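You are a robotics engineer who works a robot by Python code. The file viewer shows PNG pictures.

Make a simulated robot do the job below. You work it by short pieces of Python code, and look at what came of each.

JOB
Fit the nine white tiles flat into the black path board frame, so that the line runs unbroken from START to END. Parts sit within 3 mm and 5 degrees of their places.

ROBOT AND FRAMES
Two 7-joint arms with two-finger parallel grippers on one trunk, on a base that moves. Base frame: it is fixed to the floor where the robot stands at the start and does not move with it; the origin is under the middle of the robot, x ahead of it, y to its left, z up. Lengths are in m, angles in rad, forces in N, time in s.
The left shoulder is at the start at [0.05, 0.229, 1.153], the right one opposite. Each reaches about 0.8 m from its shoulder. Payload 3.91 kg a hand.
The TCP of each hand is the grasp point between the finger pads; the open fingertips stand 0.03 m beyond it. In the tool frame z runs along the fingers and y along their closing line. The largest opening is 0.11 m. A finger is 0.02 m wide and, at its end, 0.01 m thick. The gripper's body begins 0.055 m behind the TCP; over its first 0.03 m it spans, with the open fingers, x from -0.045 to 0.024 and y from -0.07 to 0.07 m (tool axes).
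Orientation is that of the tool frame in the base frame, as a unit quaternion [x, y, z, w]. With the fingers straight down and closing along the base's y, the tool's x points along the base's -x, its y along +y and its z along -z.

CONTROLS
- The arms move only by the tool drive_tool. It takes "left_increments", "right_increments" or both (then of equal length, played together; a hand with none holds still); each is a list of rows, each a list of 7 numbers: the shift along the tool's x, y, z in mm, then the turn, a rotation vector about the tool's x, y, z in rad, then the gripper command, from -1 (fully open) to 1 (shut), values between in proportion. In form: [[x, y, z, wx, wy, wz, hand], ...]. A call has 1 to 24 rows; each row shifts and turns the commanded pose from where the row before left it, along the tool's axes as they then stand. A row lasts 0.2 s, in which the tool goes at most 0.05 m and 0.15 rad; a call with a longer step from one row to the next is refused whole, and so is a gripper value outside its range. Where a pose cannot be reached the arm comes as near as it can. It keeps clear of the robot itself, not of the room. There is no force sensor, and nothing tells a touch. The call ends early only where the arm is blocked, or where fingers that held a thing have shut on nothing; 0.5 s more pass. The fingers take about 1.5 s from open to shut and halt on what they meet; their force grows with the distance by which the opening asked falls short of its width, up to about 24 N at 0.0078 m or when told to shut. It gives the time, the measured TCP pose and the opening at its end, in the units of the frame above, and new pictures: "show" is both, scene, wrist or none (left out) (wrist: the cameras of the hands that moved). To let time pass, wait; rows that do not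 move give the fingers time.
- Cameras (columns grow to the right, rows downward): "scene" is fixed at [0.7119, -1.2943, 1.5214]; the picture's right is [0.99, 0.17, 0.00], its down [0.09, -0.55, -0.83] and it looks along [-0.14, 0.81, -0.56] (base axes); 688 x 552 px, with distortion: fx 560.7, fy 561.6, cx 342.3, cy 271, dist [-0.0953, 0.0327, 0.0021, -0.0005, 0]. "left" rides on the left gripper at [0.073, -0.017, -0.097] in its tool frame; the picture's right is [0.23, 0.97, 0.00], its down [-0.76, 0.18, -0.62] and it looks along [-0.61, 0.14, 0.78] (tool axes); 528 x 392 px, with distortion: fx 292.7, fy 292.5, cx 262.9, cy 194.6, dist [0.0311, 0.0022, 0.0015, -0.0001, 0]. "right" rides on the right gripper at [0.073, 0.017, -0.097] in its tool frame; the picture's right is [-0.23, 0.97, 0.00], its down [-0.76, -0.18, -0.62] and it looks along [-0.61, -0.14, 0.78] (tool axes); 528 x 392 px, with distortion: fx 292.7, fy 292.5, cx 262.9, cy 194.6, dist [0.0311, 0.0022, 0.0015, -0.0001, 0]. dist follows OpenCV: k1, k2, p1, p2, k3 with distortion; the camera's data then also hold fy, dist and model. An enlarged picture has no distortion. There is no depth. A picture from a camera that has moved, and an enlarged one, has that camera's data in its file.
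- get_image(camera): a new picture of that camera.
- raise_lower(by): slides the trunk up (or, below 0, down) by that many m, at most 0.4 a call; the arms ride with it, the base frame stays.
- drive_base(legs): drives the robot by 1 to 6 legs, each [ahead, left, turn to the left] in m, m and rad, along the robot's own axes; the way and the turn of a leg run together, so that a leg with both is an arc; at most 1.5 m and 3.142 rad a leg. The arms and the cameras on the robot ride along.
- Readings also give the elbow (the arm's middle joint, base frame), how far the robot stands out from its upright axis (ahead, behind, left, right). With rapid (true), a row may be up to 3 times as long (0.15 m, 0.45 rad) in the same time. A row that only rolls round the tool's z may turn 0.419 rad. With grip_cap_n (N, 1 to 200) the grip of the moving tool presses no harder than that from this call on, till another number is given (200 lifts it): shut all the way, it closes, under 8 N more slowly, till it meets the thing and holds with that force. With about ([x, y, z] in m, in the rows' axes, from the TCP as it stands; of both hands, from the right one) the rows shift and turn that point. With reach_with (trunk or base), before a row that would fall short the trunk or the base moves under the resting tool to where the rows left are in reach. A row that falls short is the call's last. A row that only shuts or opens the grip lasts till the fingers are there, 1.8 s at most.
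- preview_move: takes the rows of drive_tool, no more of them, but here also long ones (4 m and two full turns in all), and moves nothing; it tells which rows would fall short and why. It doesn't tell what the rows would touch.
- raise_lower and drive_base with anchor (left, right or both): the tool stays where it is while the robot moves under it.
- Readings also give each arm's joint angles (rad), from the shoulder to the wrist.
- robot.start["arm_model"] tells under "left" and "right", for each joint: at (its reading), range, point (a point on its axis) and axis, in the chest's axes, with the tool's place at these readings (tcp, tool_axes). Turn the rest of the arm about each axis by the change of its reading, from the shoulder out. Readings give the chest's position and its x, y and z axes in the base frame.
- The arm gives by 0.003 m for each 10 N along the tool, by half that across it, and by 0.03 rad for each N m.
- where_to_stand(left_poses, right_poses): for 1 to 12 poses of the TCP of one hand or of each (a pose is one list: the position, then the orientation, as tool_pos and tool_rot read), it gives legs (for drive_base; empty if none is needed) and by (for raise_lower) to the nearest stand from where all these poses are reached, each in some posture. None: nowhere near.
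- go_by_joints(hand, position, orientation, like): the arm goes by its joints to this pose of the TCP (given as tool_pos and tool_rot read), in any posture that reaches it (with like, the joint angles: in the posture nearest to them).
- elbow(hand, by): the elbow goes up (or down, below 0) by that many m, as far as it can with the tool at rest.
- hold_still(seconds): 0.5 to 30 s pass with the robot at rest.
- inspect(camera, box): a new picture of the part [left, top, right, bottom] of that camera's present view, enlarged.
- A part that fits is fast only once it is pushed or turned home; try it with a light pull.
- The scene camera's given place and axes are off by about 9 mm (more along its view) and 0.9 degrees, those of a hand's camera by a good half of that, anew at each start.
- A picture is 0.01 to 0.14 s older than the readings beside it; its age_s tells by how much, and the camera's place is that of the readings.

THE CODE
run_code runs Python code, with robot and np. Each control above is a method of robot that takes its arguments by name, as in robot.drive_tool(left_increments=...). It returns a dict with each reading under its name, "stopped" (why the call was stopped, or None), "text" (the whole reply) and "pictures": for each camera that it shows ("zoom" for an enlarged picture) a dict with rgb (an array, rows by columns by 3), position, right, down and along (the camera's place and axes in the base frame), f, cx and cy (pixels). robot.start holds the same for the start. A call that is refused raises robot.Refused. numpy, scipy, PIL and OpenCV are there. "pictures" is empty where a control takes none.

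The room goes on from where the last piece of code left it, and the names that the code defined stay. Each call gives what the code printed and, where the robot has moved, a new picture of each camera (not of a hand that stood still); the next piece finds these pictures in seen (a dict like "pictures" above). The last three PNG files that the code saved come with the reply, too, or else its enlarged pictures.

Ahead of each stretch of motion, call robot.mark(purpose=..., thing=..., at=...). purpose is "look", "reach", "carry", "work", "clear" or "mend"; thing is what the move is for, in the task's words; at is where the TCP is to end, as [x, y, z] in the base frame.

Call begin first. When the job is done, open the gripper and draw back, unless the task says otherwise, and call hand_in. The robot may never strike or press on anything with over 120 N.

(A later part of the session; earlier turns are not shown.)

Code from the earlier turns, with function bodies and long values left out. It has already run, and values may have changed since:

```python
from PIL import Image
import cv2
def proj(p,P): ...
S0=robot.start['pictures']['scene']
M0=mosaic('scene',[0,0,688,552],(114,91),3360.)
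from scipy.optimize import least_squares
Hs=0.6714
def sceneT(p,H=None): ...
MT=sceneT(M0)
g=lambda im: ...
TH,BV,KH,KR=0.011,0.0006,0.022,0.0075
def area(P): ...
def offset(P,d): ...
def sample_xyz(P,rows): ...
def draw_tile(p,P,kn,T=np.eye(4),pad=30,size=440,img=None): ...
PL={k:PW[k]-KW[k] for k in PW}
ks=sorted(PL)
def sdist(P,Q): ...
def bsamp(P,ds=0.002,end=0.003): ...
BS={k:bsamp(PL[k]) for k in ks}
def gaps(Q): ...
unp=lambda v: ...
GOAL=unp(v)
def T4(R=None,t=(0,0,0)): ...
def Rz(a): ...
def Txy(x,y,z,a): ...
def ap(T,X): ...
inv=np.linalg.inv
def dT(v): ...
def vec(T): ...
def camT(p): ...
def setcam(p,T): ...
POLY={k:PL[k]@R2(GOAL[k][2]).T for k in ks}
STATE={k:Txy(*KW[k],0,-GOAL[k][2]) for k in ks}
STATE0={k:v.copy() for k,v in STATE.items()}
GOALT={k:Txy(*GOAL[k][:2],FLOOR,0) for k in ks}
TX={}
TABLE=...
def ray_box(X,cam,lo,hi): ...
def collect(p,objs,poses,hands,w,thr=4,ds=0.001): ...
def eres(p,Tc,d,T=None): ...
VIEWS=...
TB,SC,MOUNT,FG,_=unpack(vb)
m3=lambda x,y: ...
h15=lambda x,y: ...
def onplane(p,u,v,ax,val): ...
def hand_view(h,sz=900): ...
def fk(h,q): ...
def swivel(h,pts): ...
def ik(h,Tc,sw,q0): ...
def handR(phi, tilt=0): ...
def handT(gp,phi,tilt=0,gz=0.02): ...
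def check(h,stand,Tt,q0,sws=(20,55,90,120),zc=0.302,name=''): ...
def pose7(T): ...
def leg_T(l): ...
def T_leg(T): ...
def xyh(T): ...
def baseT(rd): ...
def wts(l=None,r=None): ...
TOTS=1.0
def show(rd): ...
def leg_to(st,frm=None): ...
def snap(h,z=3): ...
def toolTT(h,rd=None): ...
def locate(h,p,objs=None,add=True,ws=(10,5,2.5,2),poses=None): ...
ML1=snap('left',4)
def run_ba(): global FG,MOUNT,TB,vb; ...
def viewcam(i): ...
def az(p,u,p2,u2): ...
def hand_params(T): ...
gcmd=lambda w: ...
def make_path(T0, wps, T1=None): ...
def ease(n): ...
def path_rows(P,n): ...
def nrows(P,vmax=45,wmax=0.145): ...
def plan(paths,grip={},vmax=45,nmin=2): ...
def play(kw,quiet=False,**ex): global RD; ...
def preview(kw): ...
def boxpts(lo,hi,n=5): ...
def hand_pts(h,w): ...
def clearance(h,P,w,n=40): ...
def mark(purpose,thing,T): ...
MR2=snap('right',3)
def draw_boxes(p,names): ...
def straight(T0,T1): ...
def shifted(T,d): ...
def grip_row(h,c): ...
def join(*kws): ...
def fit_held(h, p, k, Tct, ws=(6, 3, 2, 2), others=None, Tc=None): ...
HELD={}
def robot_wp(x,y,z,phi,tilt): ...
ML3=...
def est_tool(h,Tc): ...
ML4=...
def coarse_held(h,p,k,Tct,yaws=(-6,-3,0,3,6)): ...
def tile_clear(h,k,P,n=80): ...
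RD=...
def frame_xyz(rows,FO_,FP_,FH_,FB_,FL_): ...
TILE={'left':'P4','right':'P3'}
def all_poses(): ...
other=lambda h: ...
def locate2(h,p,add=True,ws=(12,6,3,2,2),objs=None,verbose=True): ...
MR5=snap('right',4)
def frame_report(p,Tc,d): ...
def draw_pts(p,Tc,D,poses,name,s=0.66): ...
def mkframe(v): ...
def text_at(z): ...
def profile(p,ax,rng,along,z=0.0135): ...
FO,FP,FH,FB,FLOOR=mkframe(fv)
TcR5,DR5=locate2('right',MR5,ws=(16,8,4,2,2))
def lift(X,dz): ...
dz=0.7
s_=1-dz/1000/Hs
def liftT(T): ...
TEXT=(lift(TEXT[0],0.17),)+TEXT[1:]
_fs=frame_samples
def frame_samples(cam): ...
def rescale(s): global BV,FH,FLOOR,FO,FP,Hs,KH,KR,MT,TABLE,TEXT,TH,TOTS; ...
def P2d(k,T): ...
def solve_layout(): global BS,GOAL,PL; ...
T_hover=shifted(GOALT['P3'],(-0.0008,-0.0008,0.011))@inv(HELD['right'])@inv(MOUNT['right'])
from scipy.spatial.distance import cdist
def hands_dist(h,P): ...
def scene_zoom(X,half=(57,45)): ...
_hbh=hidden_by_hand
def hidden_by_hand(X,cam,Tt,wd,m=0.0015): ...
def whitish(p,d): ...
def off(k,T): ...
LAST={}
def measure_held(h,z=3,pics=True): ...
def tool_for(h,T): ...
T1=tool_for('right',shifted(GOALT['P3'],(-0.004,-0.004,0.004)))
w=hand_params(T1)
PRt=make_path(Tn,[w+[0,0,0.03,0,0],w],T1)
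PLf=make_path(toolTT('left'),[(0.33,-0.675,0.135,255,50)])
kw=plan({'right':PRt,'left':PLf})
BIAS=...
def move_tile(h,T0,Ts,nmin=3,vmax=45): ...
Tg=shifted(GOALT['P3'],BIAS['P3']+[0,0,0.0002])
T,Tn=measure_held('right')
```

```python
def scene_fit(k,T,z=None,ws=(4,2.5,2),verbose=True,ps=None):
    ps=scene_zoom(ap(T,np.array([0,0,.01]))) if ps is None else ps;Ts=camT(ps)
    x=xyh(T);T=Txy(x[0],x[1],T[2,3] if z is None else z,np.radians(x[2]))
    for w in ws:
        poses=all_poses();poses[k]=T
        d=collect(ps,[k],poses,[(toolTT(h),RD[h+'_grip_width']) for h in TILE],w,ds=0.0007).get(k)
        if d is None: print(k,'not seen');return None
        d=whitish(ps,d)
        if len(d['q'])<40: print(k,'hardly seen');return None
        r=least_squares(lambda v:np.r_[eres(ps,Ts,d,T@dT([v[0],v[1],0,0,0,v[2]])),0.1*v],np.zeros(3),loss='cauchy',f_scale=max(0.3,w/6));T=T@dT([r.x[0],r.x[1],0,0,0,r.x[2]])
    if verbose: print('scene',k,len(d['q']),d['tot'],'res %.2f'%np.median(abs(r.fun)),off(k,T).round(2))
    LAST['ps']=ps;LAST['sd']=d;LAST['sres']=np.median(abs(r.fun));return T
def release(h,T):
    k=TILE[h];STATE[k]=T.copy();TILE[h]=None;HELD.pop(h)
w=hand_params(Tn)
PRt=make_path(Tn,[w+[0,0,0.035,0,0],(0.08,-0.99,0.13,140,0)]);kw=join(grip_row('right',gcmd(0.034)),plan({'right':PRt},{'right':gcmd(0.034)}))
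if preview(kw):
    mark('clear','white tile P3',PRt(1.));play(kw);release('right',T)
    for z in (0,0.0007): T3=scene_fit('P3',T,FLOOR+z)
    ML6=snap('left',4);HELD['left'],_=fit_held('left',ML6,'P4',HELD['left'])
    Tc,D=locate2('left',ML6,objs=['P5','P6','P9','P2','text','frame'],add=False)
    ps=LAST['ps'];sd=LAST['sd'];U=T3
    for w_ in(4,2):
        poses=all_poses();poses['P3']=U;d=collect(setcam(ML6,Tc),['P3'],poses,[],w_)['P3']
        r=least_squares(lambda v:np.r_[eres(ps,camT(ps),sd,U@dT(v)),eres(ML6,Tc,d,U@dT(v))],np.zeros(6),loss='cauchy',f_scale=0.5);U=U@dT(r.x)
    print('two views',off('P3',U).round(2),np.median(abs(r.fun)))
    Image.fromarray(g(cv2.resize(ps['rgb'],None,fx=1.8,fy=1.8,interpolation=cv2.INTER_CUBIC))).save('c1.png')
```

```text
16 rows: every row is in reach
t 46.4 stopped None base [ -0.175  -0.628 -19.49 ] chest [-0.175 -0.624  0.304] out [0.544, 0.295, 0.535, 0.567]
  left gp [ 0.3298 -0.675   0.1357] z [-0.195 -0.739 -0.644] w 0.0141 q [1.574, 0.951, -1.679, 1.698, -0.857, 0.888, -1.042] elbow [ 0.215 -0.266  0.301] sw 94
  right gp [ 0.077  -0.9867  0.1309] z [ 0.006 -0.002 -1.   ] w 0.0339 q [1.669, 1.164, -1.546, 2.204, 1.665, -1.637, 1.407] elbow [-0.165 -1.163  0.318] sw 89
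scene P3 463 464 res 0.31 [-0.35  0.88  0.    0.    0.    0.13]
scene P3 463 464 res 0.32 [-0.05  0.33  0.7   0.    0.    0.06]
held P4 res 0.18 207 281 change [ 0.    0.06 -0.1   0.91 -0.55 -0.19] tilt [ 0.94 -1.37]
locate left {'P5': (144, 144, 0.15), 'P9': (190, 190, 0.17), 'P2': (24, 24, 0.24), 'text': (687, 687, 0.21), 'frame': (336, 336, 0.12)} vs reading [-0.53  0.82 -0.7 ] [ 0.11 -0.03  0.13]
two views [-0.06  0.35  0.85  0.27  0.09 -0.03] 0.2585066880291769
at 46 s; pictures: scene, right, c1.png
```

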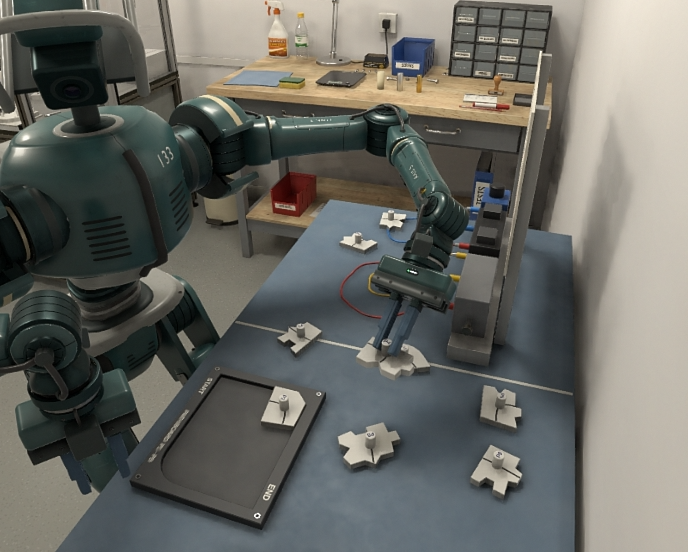

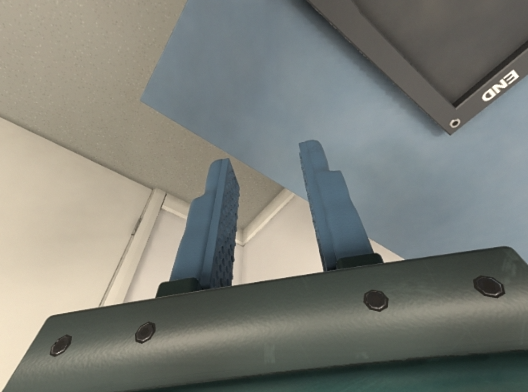

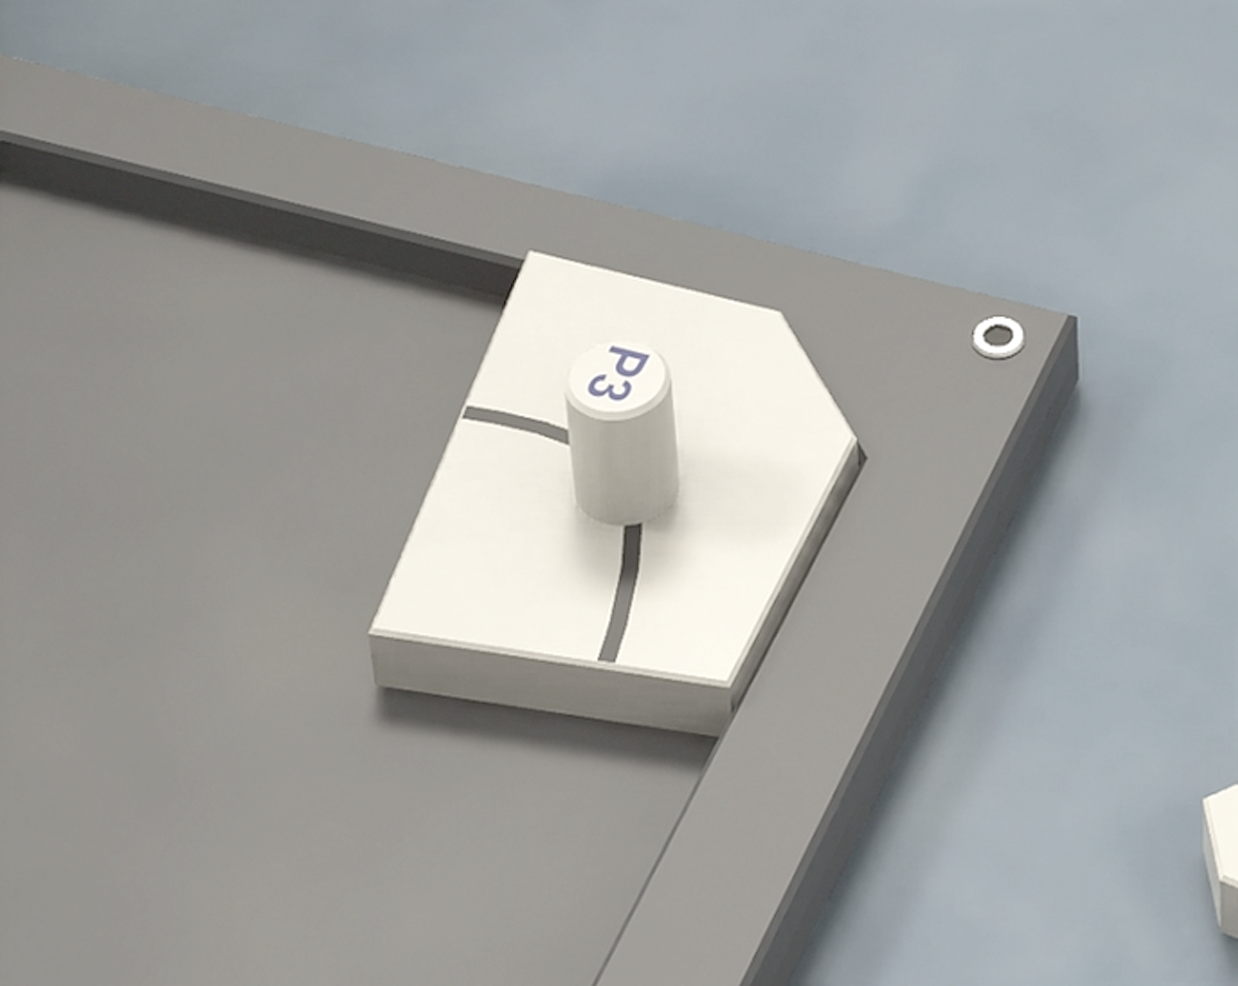

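```python
ZR=0.0008
for k in ks: GOALT[k][2,3]=FLOOR+ZR
STATE['P3']=scene_fit('P3',T3,FLOOR+ZR)
HELD['left'],_=fit_held('left',ML4,'P4',HELD['left'])
T,Tn=measure_held('left',pics=False)
T1=tool_for('left',shifted(GOALT['P4'],(-0.005,-0.005,0.005)));w=hand_params(T1);w[3]%=360;print(w,hand_params(Tn))
PLf=make_path(Tn,[w+[0,0,0.045,0,0],w],T1)
def knob_clear(h,P,wd,n=60):
    X=hand_pts(h,wd);X=X[X[:,2]>-0.11];k=TILE[h];out={}
    if k: Xt=ap(MOUNT[h]@HELD[h],np.c_[np.vstack([POLY[k],bsamp(POLY[k],0.003,0.001)]),np.zeros(len(POLY[k])+len(bsamp(POLY[k],0.003,0.001)))]);X=np.vstack([X,Xt])
    Y=np.vstack([ap(P(u),X) for u in np.linspace(0,1,n)]);Y=Y[Y[:,2]<0.08]
    for j,Tj in STATE.items():
        Q=ap(inv(Tj),Y);Q=Q[np.linalg.norm(Q[:,:2],axis=1)<0.09]
        if not len(Q): continue
        dk=np.hypot(np.maximum(0,np.linalg.norm(Q[:,:2],axis=1)-KR),np.maximum(0,Q[:,2]-TH-KH)).min()
        db=np.hypot(np.maximum(0,sdist(POLY[j],Q[:,:2])),np.maximum(0,Q[:,2]-TH)).min()
        if min(dk,db)<0.03: out[j]=(round(dk*1000,1).item(),round(db*1000,1).item())
    return out
print(clearance('left',PLf,0.015),knob_clear('left',PLf,0.015))
kw=plan({'left':PLf})
if preview(kw):
    mark('carry','white tile P4',T1);play(kw);T,Tn=measure_held('left')
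```

```text
scene P3 463 464 res 0.32 [-0.    0.25  0.    0.    0.    0.05]
held P4 res 0.19 276 282 change [-0.02 -0.05  0.22 -0.88  0.55  0.31] tilt [ 0.3  -0.56]
held P4 res 0.18 209 281 change [ 0.03  0.04 -0.26  0.98 -0.56 -0.36] tilt [ 1.03 -1.42]
locate left {'P5': (143, 145, 0.11), 'P9': (189, 189, 0.14), 'P3': (304, 310, 0.27), 'text': (663, 663, 0.25), 'frame': (332, 332, 0.1)} vs reading [-0.44  0.76 -0.75] [ 0.11 -0.01  0.12]
scene n 365 res 0.19 wrist res 0.63 | wrist-only [134.96 126.14 102.1    1.96  -0.04  70.08] 
==> P4 off (mm, deg) [134.79 126.29 102.23   0.04  -0.11  70.61]
[  0.1896  -0.8054   0.0377 184.6461  49.8802] [  0.3293  -0.6742   0.135  255.2547  49.7786]
{'table': (24, 1.0)} {'P3': (29.7, 4.9)}
19 rows: every row is in reach
t 50.8 stopped None base [ -0.175  -0.628 -19.49 ] chest [-0.175 -0.625  0.304] out [0.609, 0.295, 0.3, 0.566]
  left gp [ 0.1893 -0.8067  0.038 ] z [-0.763 -0.064 -0.644] w 0.0141 q [1.368, 0.08, -1.676, 0.96, -0.833, 1.618, -1.897] elbow [ 0.233 -0.522  0.236] sw 91
  right gp [ 0.0774 -0.9863  0.1304] z [ 0.003 -0.005 -1.   ] w 0.0339 q [1.71, 1.161, -1.592, 2.206, 1.672, -1.623, 1.412] elbow [-0.165 -1.165  0.321] sw 90
held P4 res 0.20 271 282 change [ 0.06 -0.13  0.26  0.49 -0.55 -0.29] tilt [-0.51 -0.25]
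locate left {'P3': (198, 200, 0.57), 'text': (203, 203, 0.15), 'frame': (387, 471, 0.23)} vs reading [ 0.23  0.12 -0.37] [-0.11 -0.21 -0.19]
scene n 306 res 0.20 wrist res 0.20 | wrist-only [-5.04 -6.4   5.16  0.14 -0.73 -0.55] 
==> P4 off (mm, deg) [-5.13 -6.41  5.1   0.2  -0.76 -0.55]
at 51 s; pictures: scene, left, held.png
```

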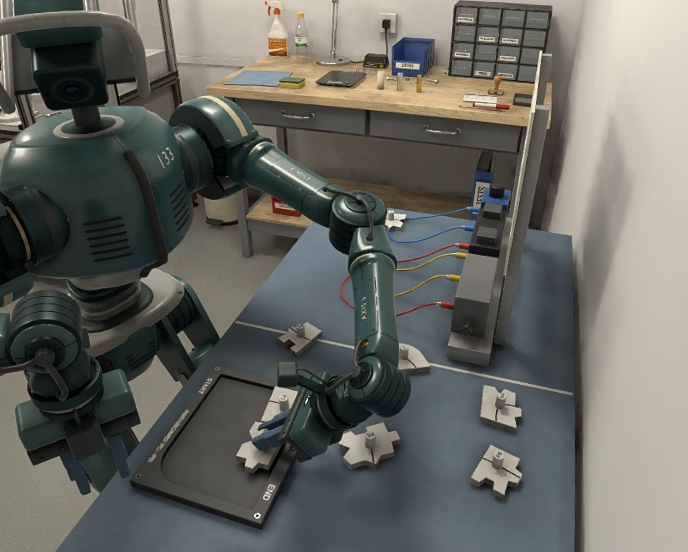

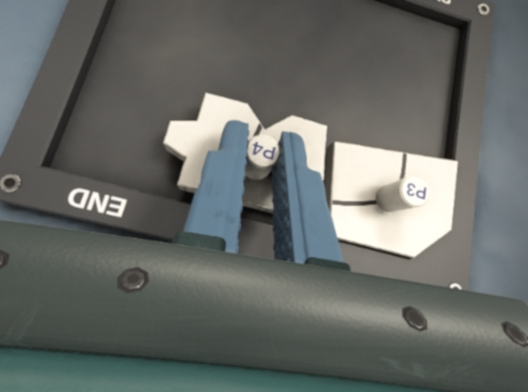

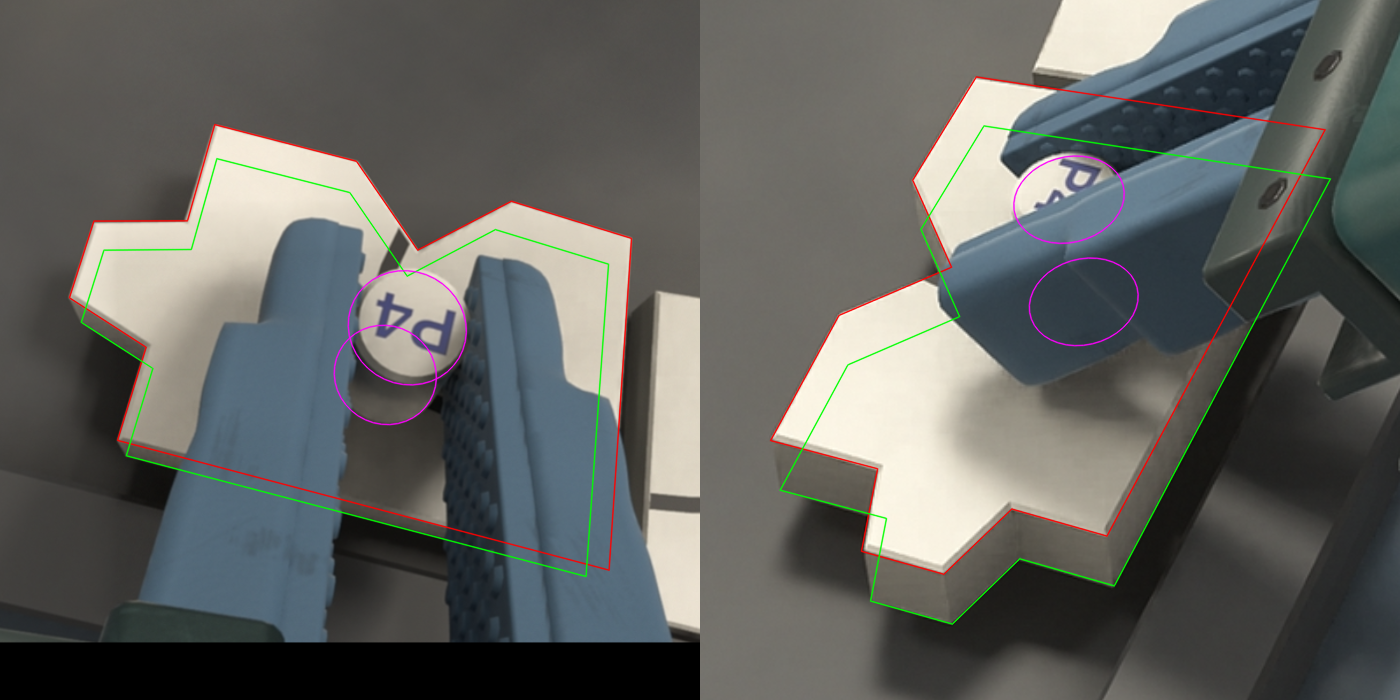

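```python
Tg=shifted(GOALT['P4'],[0.0002,0.0003,0.0001])
mark('carry','white tile P4',tool_for('left',Tg));play(move_tile('left',T,[Tg]));T,Tn=measure_held('left')
```

```text
t 51.7 stopped None base [ -0.175  -0.628 -19.49 ] chest [-0.176 -0.625  0.304] out [0.612, 0.295, 0.306, 0.566]
  left gp [ 0.1941 -0.7986  0.0337] z [-0.768 -0.07  -0.637] w 0.0141 q [1.358, 0.099, -1.672, 0.958, -0.833, 1.623, -1.913] elbow [ 0.238 -0.517  0.236] sw 91
  right gp [ 0.0773 -0.9864  0.1305] z [ 0.003 -0.005 -1.   ] w 0.0339 q [1.71, 1.161, -1.592, 2.206, 1.672, -1.623, 1.412] elbow [-0.165 -1.165  0.321] sw 90
held P4 res 0.23 264 265 change [ 0.04 -0.03 -0.04 -0.09  0.2  -0.02] tilt [ 0.18 -0.05]
locate left {'P3': (200, 205, 0.66), 'text': (212, 212, 0.11), 'frame': (322, 405, 0.26)} vs reading [ 0.85 -0.83  0.05] [-0.03 -0.02  0.06]
scene n 273 res 0.25 wrist res 0.41 | wrist-only [ 0.12  0.56  1.19  0.01  0.16 -0.03] 
==> P4 off (mm, deg) [ 0.24  0.39  1.07 -0.26  0.34  0.07]
at 52 s; pictures: scene, left, held.png
```

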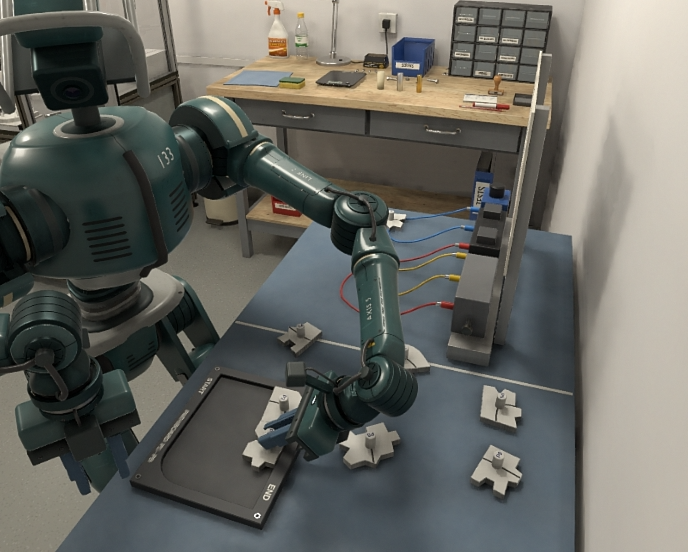

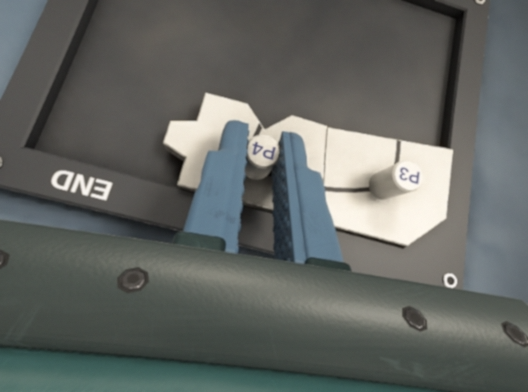

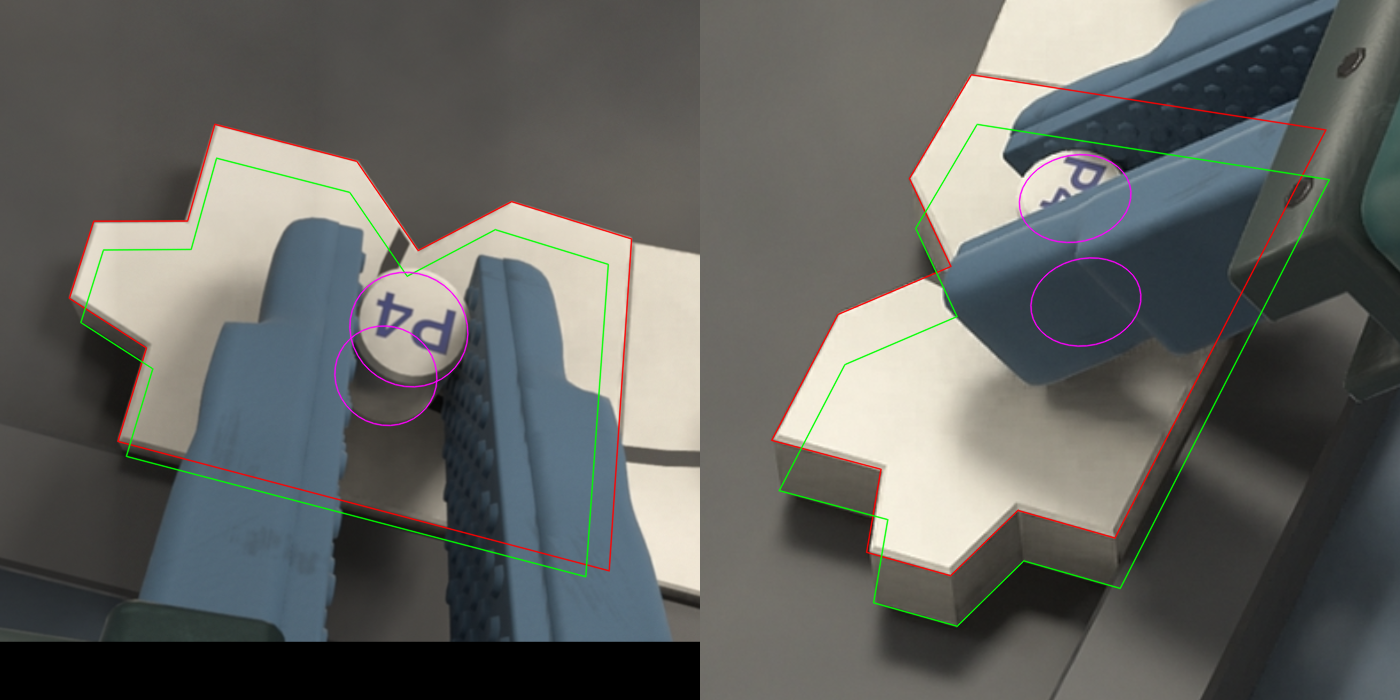

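```python
Td=shifted(T,[0,0,-0.0009]);Tn2=tool_for('left',Td);w=hand_params(Tn2);w[3]%=360;k9=STATE['P9'][:3,3]
kw0=join(move_tile('left',T,[Td],nmin=2),grip_row('left',gcmd(0.036)))
PLf=make_path(Tn2,[w+[0.012,0,0.04,0,0],(0.47,-0.742,0.085,315,24),(k9[0],k9[1],0.058,332,22)])
print(clearance('left',PLf,0.036))
kw=join(kw0,plan({'left':PLf},{'left':gcmd(0.036)}))
if preview(kw):
    play(kw0,quiet=True);release('left',Td)
    mark('reach','white tile P9',PLf(1.));play(plan({'left':PLf},{'left':gcmd(0.036)}))
    for k in('P4','P3'): STATE[k]=scene_fit(k,STATE[k],FLOOR+ZR)
    p=snap('left',3);Tc,D=locate2('left',p,objs=['P9','P6'])
    Image.fromarray(np.hstack([draw_tile(setcam(p,Tc),POLY[k],np.zeros(2),STATE[k],size=700) for k in('P9','P6')])).save('c1.png')
```

```text
{'table': (18, 0.0)}
32 rows: every row is in reach
t 59.2 stopped None base [ -0.175  -0.628 -19.49 ] chest [-0.175 -0.625  0.301] out [0.726, 0.295, 0.356, 0.566]
  left gp [ 0.5081 -0.7318  0.058 ] z [ 0.326 -0.175 -0.929] w 0.0358 q [1.74, 0.223, -2.168, 0.934, -1.281, 0.902, 0.525] elbow [ 0.249 -0.476  0.338] sw 123
  right gp [ 0.0775 -0.9863  0.1303] z [ 0.003 -0.005 -1.   ] w 0.0339 q [1.716, 1.159, -1.588, 2.204, 1.679, -1.628, 1.412] elbow [-0.162 -1.165  0.319] sw 90
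scene P4 469 475 res 0.23 [0.35 0.86 0.   0.   0.   0.14]
scene P3 334 395 res 0.16 [-0.07  0.58  0.    0.    0.    0.2 ]
locate left {'P9': (169, 174, 0.2), 'P6': (180, 184, 0.15)} vs reading [-0.09 -0.07 -0.9 ] [-0.08 -0.1  -0.25]
at 59 s; pictures: scene, left, c1.png
```

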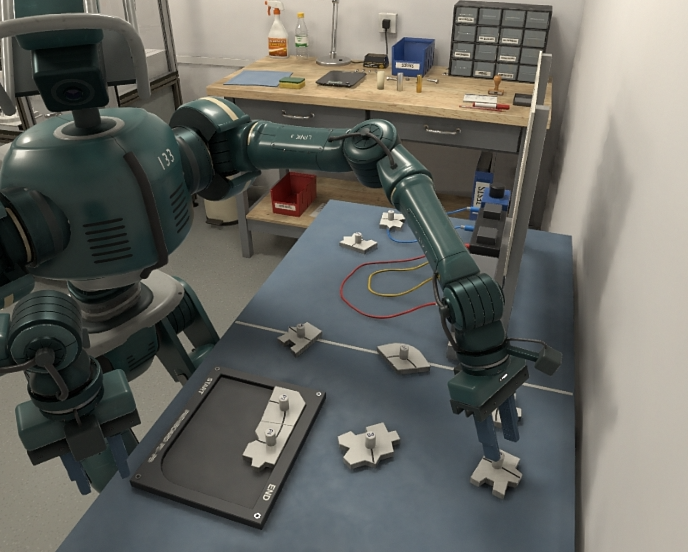

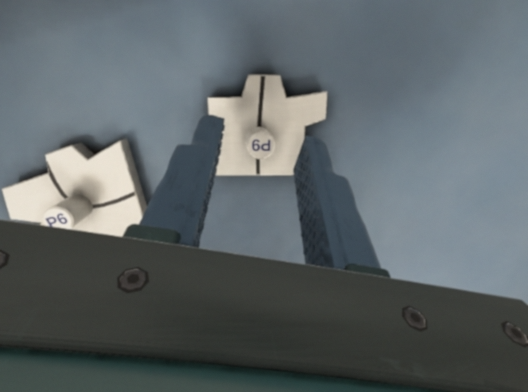

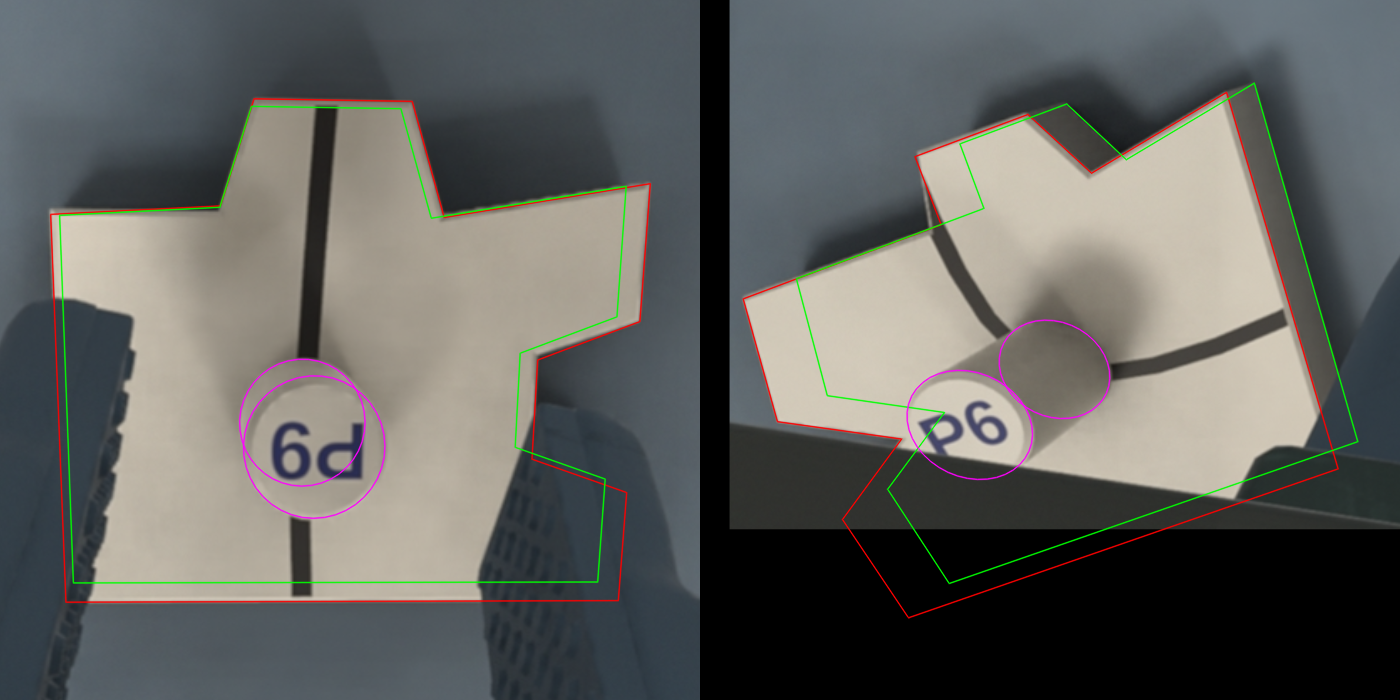

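```python
ML7,TcL7=p,Tc;Tn=est_tool('left',Tc)
i6=np.argmin(np.linalg.norm(POLY['P6']-[0.0235,0.005],axis=1));P5o=offset(P2d('P5',GOALT['P5']),0.0005)-GOALT['P6'][:2,3];j=np.argmin(np.linalg.norm(P5o-POLY['P6'][i6],axis=1));print(POLY['P6'][i6],P5o[j]);POLY['P6'][i6]=P5o[j]
a7=ap(inv(GOALT['P7']),np.c_[offset(FP,-0.0005)[1:8],np.zeros(7)])[:,:2];print(POLY['P7'],a7)
POLY['P7']=np.vstack([a7,POLY['P7'][5:]]);print(area(POLY['P7']))
OBSV={k:[(MT,inv(camT(MT))@STATE0[k],[],1.0,0.01)] for k in ks}
def add_obs(k,p,Tc,T,h=None,gw=0.014,wt=1.0,held=None):
    OBSV[k].append((p,inv(Tc)@T,([(inv(MOUNT[h]),gw)] if h else []),wt,0.3)+((held,) if held else ()))
def refine_poly(k):
    Ts=[o[1].copy() for o in OBSV[k]];Pi=POLY[k].copy()
    for w in (3,2.5,2):
        Ds=[]
        for o,Tct in zip(OBSV[k],Ts):
            W=Txy(0.5,0.5,0.1,0);Tc=W@inv(Tct);poses={k:W}
            if len(o)>5: poses[o[5][0]]=Tc@o[5][1]
            Ds.append(collect(setcam(o[0],Tc),[k],poses,[(Tc@a,b) for a,b in o[2]],w,ds=0.0007).get(k))
        P0=POLY[k].copy();n=P0.size
        def parts(v):
            P=P0+v[:n].reshape(-1,2)/1000;out=[]
            for i,(o,d) in enumerate(zip(OBSV[k],Ds)):
                if d is None: out.append(np.zeros(1));continue
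                X=d['X'].copy();m=d['rows'][:,4]<3;X[m]=sample_xyz(P,d['rows'][m])[0];sc=np.linalg.norm(Ts[i][:3,3])*1000/o[0]['f']/0.25
                out.append(eres(o[0],np.eye(4),{**d,'X':X},Ts[i]@dT(v[n+6*i:n+6*i+6]))*o[3]*min(1,np.sqrt(sc)))
            return out
        pri=np.concatenate([np.full(6,0.2/o[4]) for o in OBSV[k]])
        r=least_squares(lambda v:np.concatenate(parts(v)+[0.3*v[:n],pri*v[n:]]),np.zeros(n+6*len(Ts)),loss='soft_l1',f_scale=0.25)
        pr=parts(r.x);POLY[k]=P0+r.x[:n].reshape(-1,2)/1000;Ts=[T@dT(r.x[n+6*i:n+6*i+6]) for i,T in enumerate(Ts)]
    print(k,'max change %.2f'%(np.abs(POLY[k]-Pi).max()*1000),[(len(e),round(float(np.median(abs(e))),2)) for e in pr])
add_obs('P9',ML7,TcL7,STATE['P9'],'left',0.036);add_obs('P6',ML7,TcL7,STATE['P6'],'left',0.036)
add_obs('P9',MR5,TcR5,STATE0['P9'],'right');add_obs('P5',MR5,viewcam(6),STATE0['P5'],'right');OBSV['P9'][-1]=(MR5,inv(viewcam(6))@STATE0['P9'],[],1.0,0.3)
for k in('P1','P8','P3'): add_obs(k,ML1,viewcam(2),STATE0[k],'left',0.11)
add_obs('P3',MR2,viewcam(3),STATE0['P3'],'right',0.04);add_obs('P3',ps,camT(ps),T3)
add_obs('P4',ML3,viewcam(4),STATE0['P4'],'left',0.074)
ps4=scene_zoom(STATE['P4'][:3,3]);add_obs('P4',ps4,camT(ps4),STATE['P4'],held=('P3',inv(camT(ps4))@STATE['P3']))
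for k in ks: refine_poly(k)
def solve_layout():
    global PL,BS,GOAL
    PL=POLY;BS={k:bsamp(POLY[k]) for k in ks}
    v=np.r_[np.concatenate([xyh(GOALT[k])*[1000,1000,1] for k in ks]),0.5]
    r=least_squares(lambda v:np.concatenate(list(gaps(unp(v)).values()))-v[-1],v,loss='soft_l1',f_scale=0.1);v=r.x
    GOAL=unp(v);print('gap',v[-1],np.median(abs(r.fun)))
    for k,gp in gaps(GOAL).items():
        GOALT[k]=Txy(*GOAL[k][:2],FLOOR+ZR,GOAL[k][2]);print(k,(xyh(GOALT[k])*[1000,1000,1]).round(2),np.percentile(gp,[0,10,50,90,100]).round(2))
solve_layout()
for k in('P4','P3'): STATE[k]=scene_fit(k,STATE[k],FLOOR+ZR)
```

```text
[0.0238 0.004 ] [0.0234 0.0058]
[[-0.0334 -0.0036]
 [-0.0277 -0.018 ]
 [-0.0204 -0.0274]
 [-0.0109 -0.0348]
 [ 0.0031 -0.0402]
 [ 0.0342 -0.0406]
 [ 0.0219  0.0262]
 [-0.0336  0.0361]] [[-0.0335  0.004 ]
 [-0.032  -0.0075]
 [-0.0275 -0.0182]
 [-0.0205 -0.0274]
 [-0.0113 -0.0344]
 [-0.0006 -0.0388]
 [ 0.0109 -0.0403]]
0.003935349886137857
P1 max change 0.15 [(504, 0.07), (357, 0.06)]
P2 max change 0.04 [(561, 0.06)]
P3 max change 0.51 [(402, 0.06), (550, 0.1), (444, 0.04), (463, 0.1)]
P4 max change 0.45 [(548, 0.12), (419, 0.07), (468, 0.08)]
P5 max change 0.10 [(575, 0.07), (524, 0.06)]
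P6 max change 0.44 [(410, 0.1), (235, 0.09)]
P7 max change 0.54 [(550, 0.06)]
P8 max change 0.35 [(465, 0.1), (447, 0.06)]
P9 max change 0.72 [(426, 0.05), (200, 0.08), (419, 0.06)]
gap 0.47858460725601815 0.027417665700109284
P1 [  78.07 -726.1     0.04] [0.35 0.39 0.48 0.54 0.56]
P2 [ 133.85 -728.38    0.03] [0.43 0.47 0.49 0.52 0.57]
P3 [ 186.49 -732.6     0.08] [0.43 0.48 0.5  0.54 0.55]
P4 [ 194.46 -800.66   -0.23] [0.43 0.47 0.5  0.52 0.57]
P5 [ 139.87 -796.45   -0.09] [0.3  0.4  0.49 0.56 0.99]
P6 [  82.27 -796.5    -0.06] [0.33 0.4  0.46 0.5  0.89]
P7 [  87.82 -863.03   -0.06] [0.37 0.4  0.46 0.48 0.54]
P8 [ 138.36 -870.37   -0.05] [0.29 0.38 0.47 0.53 0.57]
P9 [ 192.12 -874.78   -0.24] [0.37 0.39 0.48 0.54 0.57]
scene P4 467 473 res 0.13 [0.38 1.   0.   0.   0.   0.24]
scene P3 328 395 res 0.13 [-0.09  0.53  0.    0.    0.    0.24]
at 59 s; pictures: 350_zoom.png, 351_zoom.png, 352_zoom.png
```

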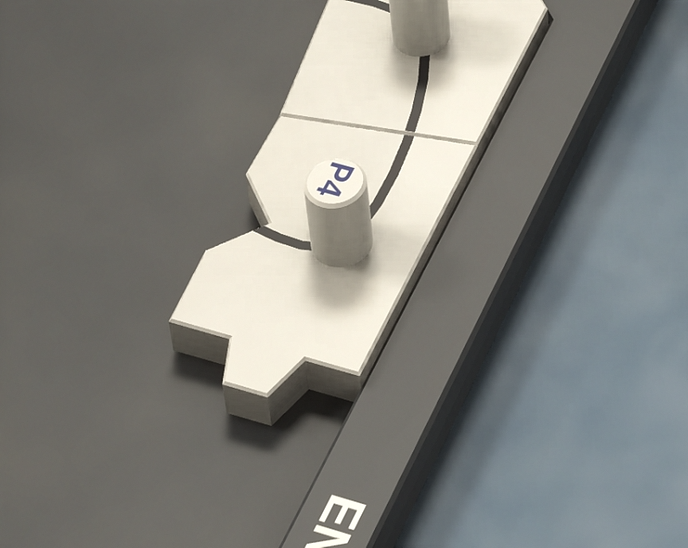

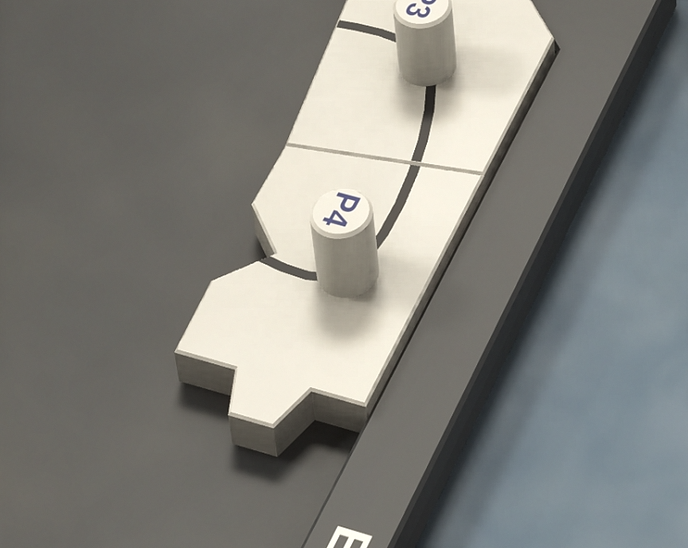

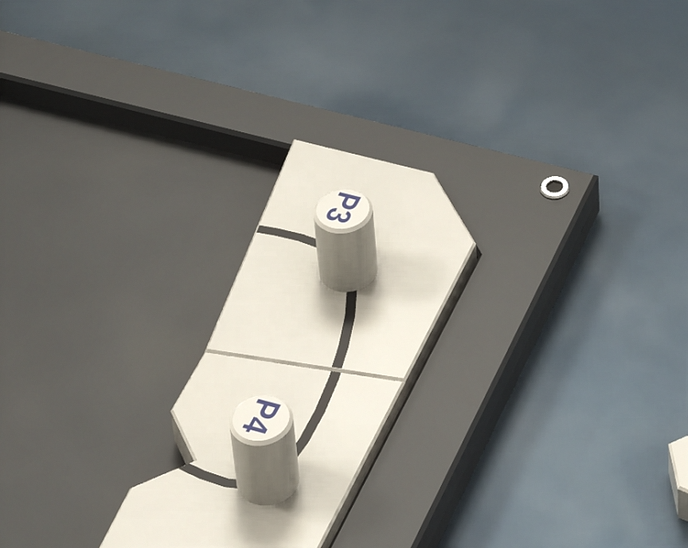

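```python
from scipy.optimize import minimize
PLACED=['P3','P4']
def pair_gap(k,T,others):
    A=P2d(k,T);out={'frame':min((-sdist(FP,A)).min(),sdist(A,FP).min())*1000}
    for j,Tj in others.items():
        if j==k: continue
        B=P2d(j,Tj);d=min(sdist(B,A).min(),sdist(A,B).min())*1000
        if d<5: out[j]=d
    return {a:round(float(b),2) for a,b in out.items()}
def best_layout(tau=0.12):
    free=[k for k in ks if k not in PLACED];pairs=[(a,b) for i,a in enumerate(ks) for b in ks[i+1:] if (a in free or b in free) and sdist(P2d(a,GOALT[a]),P2d(b,GOALT[b])).min()<0.003]
    mk=lambda v:{**{k:STATE[k] for k in PLACED},**{k:GOALT[k]@dT([v[3*i],v[3*i+1],0,0,0,v[3*i+2]]) for i,k in enumerate(free)}}
    def f(v):
        P={k:P2d(k,T) for k,T in mk(v).items()}
        gp=np.concatenate([sdist(P[a],P[b]) for a,b in pairs]+[sdist(P[b],P[a]) for a,b in pairs]+[-sdist(FP,P[k]) for k in free])*1000
        return np.exp(-(gp-0.5)/tau/2)
    r=least_squares(f,np.zeros(3*len(free)));return mk(r.x)
def grasp(h,k,Tn,phi,tilt):
    c=STATE[k][:3,3];t=np.radians(abs(tilt));Tg=handT((c[0],c[1],c[2]+TH+0.002+0.01*(np.cos(t)+np.sin(t))),phi,tilt)
    kw=join(plan({h:straight(Tn,Tg)},nmin=4),grip_row(h,1.))
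    if not preview(kw): return None
    mark('reach','white tile '+k,Tg)
    if not play(kw,grip_cap_n=12): return None
    p=snap(h,3);Tc=toolTT(h)@MOUNT[h];T=STATE.pop(k);TILE[h]=k
    HELD[h],_=fit_held(h,p,k,coarse_held(h,p,k,inv(Tc)@T,yaws=(0,)))
    # the tile still lies flat on the table: take its height and tilt from that
    U=Tc@HELD[h];print('tile vs start',vec(inv(T)@U).round(2))
    Ts=scene_fit(k,T,verbose=False,ws=(6,4,2.5,2))
    if Ts is not None: print('scene: moved',vec(inv(T)@Ts).round(2),'res',LAST['sres'].round(2))
    Image.fromarray(draw_tile(setcam(p,Tc),POLY[k],np.zeros(2),U,size=600)).save('held.png')
    return U
U=grasp('left','P9',Tn,332,22)
BL=best_layout()
for k in ks: print(k,off(k,BL[k]).round(2)[[0,1,5]],pair_gap(k,BL[k],BL))
```

```text
5 rows: every row is in reach
t 61.9 stopped None base [ -0.175  -0.628 -19.49 ] chest [-0.175 -0.625  0.301] out [0.728, 0.295, 0.348, 0.566]
  left gp [ 0.51   -0.7341  0.0287] z [ 0.334 -0.172 -0.927] w 0.0139 q [1.679, 0.199, -2.178, 0.888, -1.302, 0.86, 0.524] elbow [ 0.253 -0.485  0.324] sw 123
  right gp [ 0.0774 -0.9863  0.1304] z [ 0.003 -0.005 -1.   ] w 0.0339 q [1.716, 1.161, -1.588, 2.204, 1.679, -1.628, 1.412] elbow [-0.162 -1.165  0.319] sw 90
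held P9 res 0.09 206 208 change [-0.06 -0.13  1.   -0.41  0.75  0.16] tilt [-0.84 -0.17]
tile vs start [ 0.43 -0.42  1.   -0.41  0.75 -0.27]
scene: moved [-0.25 -0.93  0.    0.    0.   -0.35] res 0.15
P1 [-0.17  0.11 -0.  ] {'frame': 0.24, 'P2': 0.44, 'P5': 0.89, 'P6': 0.39}
P2 [-0.13  0.12  0.1 ] {'frame': 0.33, 'P3': 0.5, 'P4': 0.72, 'P1': 0.44, 'P5': 0.41, 'P6': 0.86}
P3 [-0.09  0.53  0.24] {'frame': -0.07, 'P4': 0.01, 'P2': 0.5, 'P5': 0.97}
P4 [0.38 1.   0.24] {'frame': -0.04, 'P3': 0.01, 'P2': 0.72, 'P5': 0.25, 'P8': 1.92, 'P9': 0.4}
P5 [-0.02  0.15  0.15] {'frame': 40.59, 'P3': 0.97, 'P4': 0.25, 'P1': 0.89, 'P2': 0.41, 'P6': 0.4, 'P7': 0.68, 'P8': 0.42, 'P9': 0.73}
P6 [-0.15  0.06  0.03] {'frame': 0.27, 'P1': 0.39, 'P2': 0.86, 'P5': 0.4, 'P7': 0.38, 'P8': 0.78}
P7 [ 0.05  0.08 -0.03] {'frame': 0.41, 'P5': 0.68, 'P6': 0.38, 'P8': 0.44}
P8 [ 0.05 -0.07 -0.01] {'frame': 0.37, 'P4': 1.92, 'P5': 0.42, 'P6': 0.78, 'P7': 0.44, 'P9': 0.44}
P9 [0.13 0.   0.03] {'frame': 0.26, 'P4': 0.4, 'P5': 0.73, 'P8': 0.44}
at 62 s; pictures: scene, left, held.png
```

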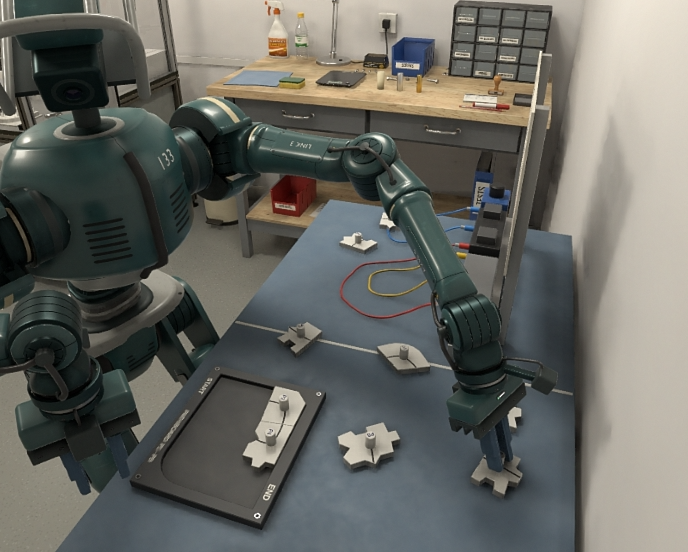

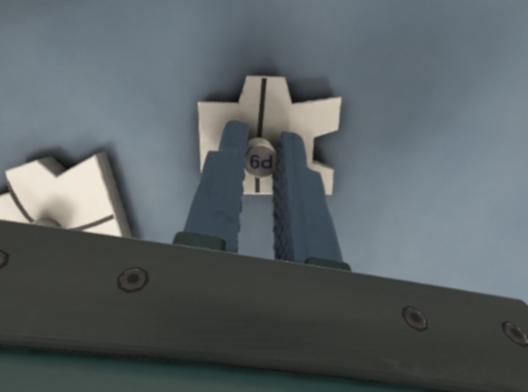

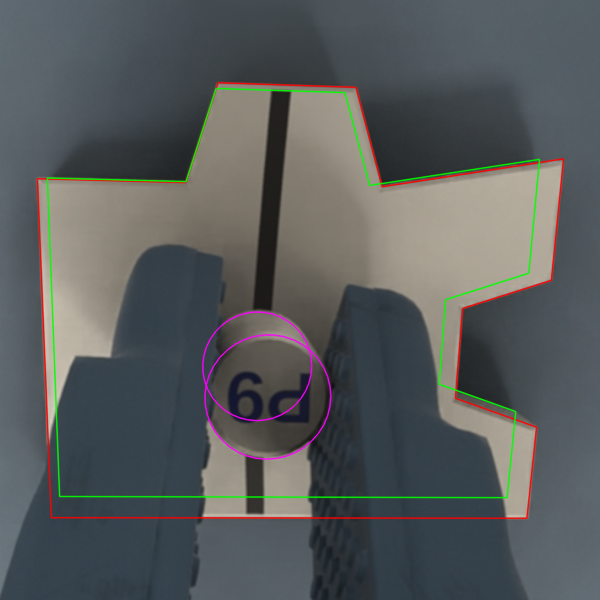

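```python
def flatten_held(h):
    Tc=toolTT(h)@MOUNT[h];U=Tc@HELD[h];x=xyh(U);top=ap(U,np.array([0,0,TH]));HELD[h]=inv(Tc)@Txy(top[0],top[1],top[2]-TH,np.radians(x[2]))
def carry(h,Tt,dphi,via=[],zup=0.045,zdn=0.03):
    k=TILE[h];T0=toolTT(h);T1=tool_for(h,Tt);w0=hand_params(T0);w=hand_params(T1);w[3]+=360*np.round((w0[3]+dphi-w[3])/360)
    d=w-w0;d[2]=0;d=d*0.004/np.linalg.norm(d[:2])
    vs=[np.r_[v[:3],(w0+(w-w0)*v[3])[3:]] for v in via]
    P=make_path(T0,[w0+d+[0,0,zup,0,0]]+vs+[w-d+[0,0,zdn,0,0],w],T1)
    print(w0,w,clearance(h,P,0.015),tile_clear(h,k,P),knob_clear(h,P,0.015),'hands %.3f'%hands_dist(h,P));return P
flatten_held('left');P=carry('left',shifted(BL['P9'],(0,0.0003,0.015)),-163);kw=plan({'left':P})
if preview(kw):
    mark('carry','white tile P9',tool_for('left',BL['P9']));play(kw);T,Tn=measure_held('left')
```

```text
[  0.51    -0.7341   0.0287 -28.0095  22.064 ] [   0.1912   -0.8742    0.0487 -190.8024   22.064 ] {'table': (16, 0.0)} {'table': (2, 0.0)} {'P5': (21.2, 38.9), 'P4': (22.4, 4.1)} hands 0.050
31 rows: every row is in reach
t 69.2 stopped None base [ -0.175  -0.628 -19.49 ] chest [-0.175 -0.624  0.306] out [0.564, 0.295, 0.295, 0.566]
  left gp [ 0.1924 -0.875   0.0482] z [-0.372  0.063 -0.926] w 0.0138 q [1.545, -0.188, -1.778, 0.897, -1.1, 1.529, -1.953] elbow [ 0.207 -0.597  0.294] sw 100
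  right gp [ 0.0774 -0.9863  0.1303] z [ 0.003 -0.005 -1.   ] w 0.0339 q [1.71, 1.161, -1.599, 2.206, 1.669, -1.616, 1.412] elbow [-0.164 -1.166  0.324] sw 90
held P9 res 0.22 214 237 change [-0.03 -0.33 -0.03 -1.64 -0.12 -0.11] tilt [0.02 1.75]
locate left {'P3': (87, 133, 0.34), 'P4': (245, 248, 0.2), 'text': (60, 60, 0.14), 'frame': (152, 154, 0.12)} vs reading [ 0.86  0.19 -0.64] [-0.01 -0.27 -0.04]
scene n 290 res 0.13 wrist res 0.27 | wrist-only [ 2.19 -0.6  13.84 -1.76 -0.25 -0.03] 
==> P9 off (mm, deg) [ 2.13 -0.51 13.78 -0.05 -0.22 -0.05]
at 69 s; pictures: scene, left, held.png
```

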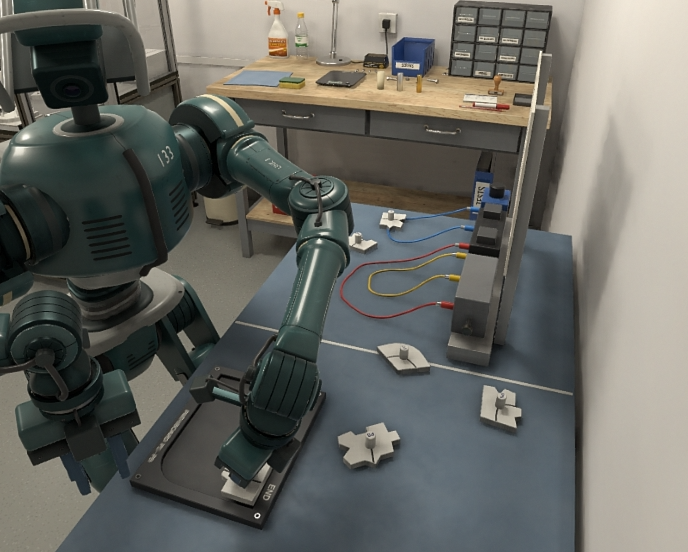

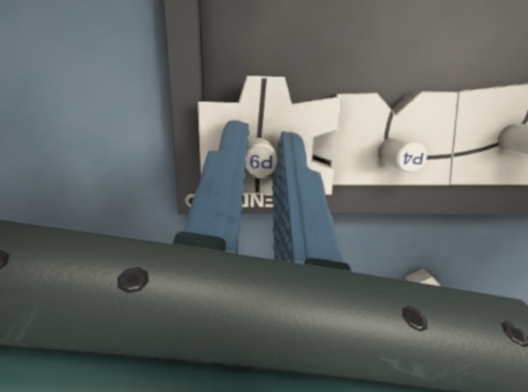

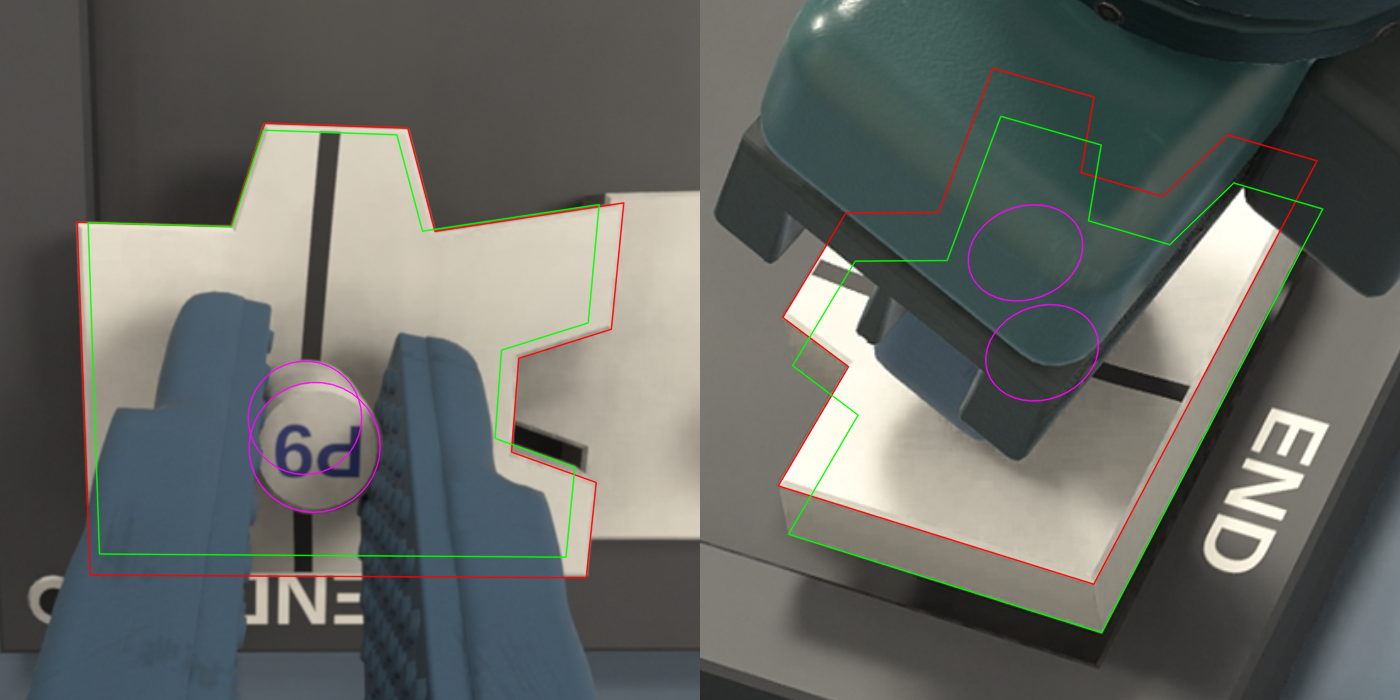

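```python
def best_single(k,T0,tau=0.15,reg=0.15):
    nb=[P2d(j,STATE[j]) for j in PLACED]
    def f(v):
        A=P2d(k,T0@dT([v[0],v[1],0,0,0,v[2]]));gp=np.concatenate([sdist(B,A) for B in nb]+[sdist(A,B) for B in nb]+[-sdist(FP,A)])*1000
        return np.r_[np.exp(-(gp-0.5)/tau/2),reg*v*[1,1,3]]
    v=least_squares(f,np.zeros(3)).x;T=T0@dT([v[0],v[1],0,0,0,v[2]]);print('insert pose',off(k,T).round(2)[[0,1,5]],pair_gap(k,T,{j:STATE[j] for j in PLACED}));return T
def gap_now(k,T): print('gaps now',pair_gap(k,T,{j:STATE[j] for j in PLACED}))
Ti=best_single('P9',BL['P9'])
play(move_tile('left',T,[shifted(Ti,(0,0,0.0128))],nmin=2),quiet=True);T,Tn=measure_held('left',pics=False);gap_now('P9',T)
Image.fromarray(LAST['ps']['rgb']).save('held.png')
```

```text
insert pose [ 0.04 -0.02 -0.03] {'frame': 0.31, 'P4': 0.34}
held P9 res 0.17 212 235 change [ 0.02 -0.12  0.06 -0.88  0.04  0.  ] tilt [0.17 1.  ]
locate left {'P3': (86, 132, 0.42), 'P4': (240, 243, 0.2), 'text': (73, 73, 0.14), 'frame': (153, 153, 0.1)} vs reading [ 1.5  -0.38 -0.34] [-0.02 -0.25  0.01]
scene n 288 res 0.14 wrist res 0.25 | wrist-only [ 0.2  -1.15 13.71 -1.02 -0.08 -0.01] 
==> P9 off (mm, deg) [ 0.21 -1.1  13.61 -0.25 -0.18  0.05]
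gaps now {'frame': -0.58, 'P4': 0.81}
at 70 s; pictures: scene, held.png
```

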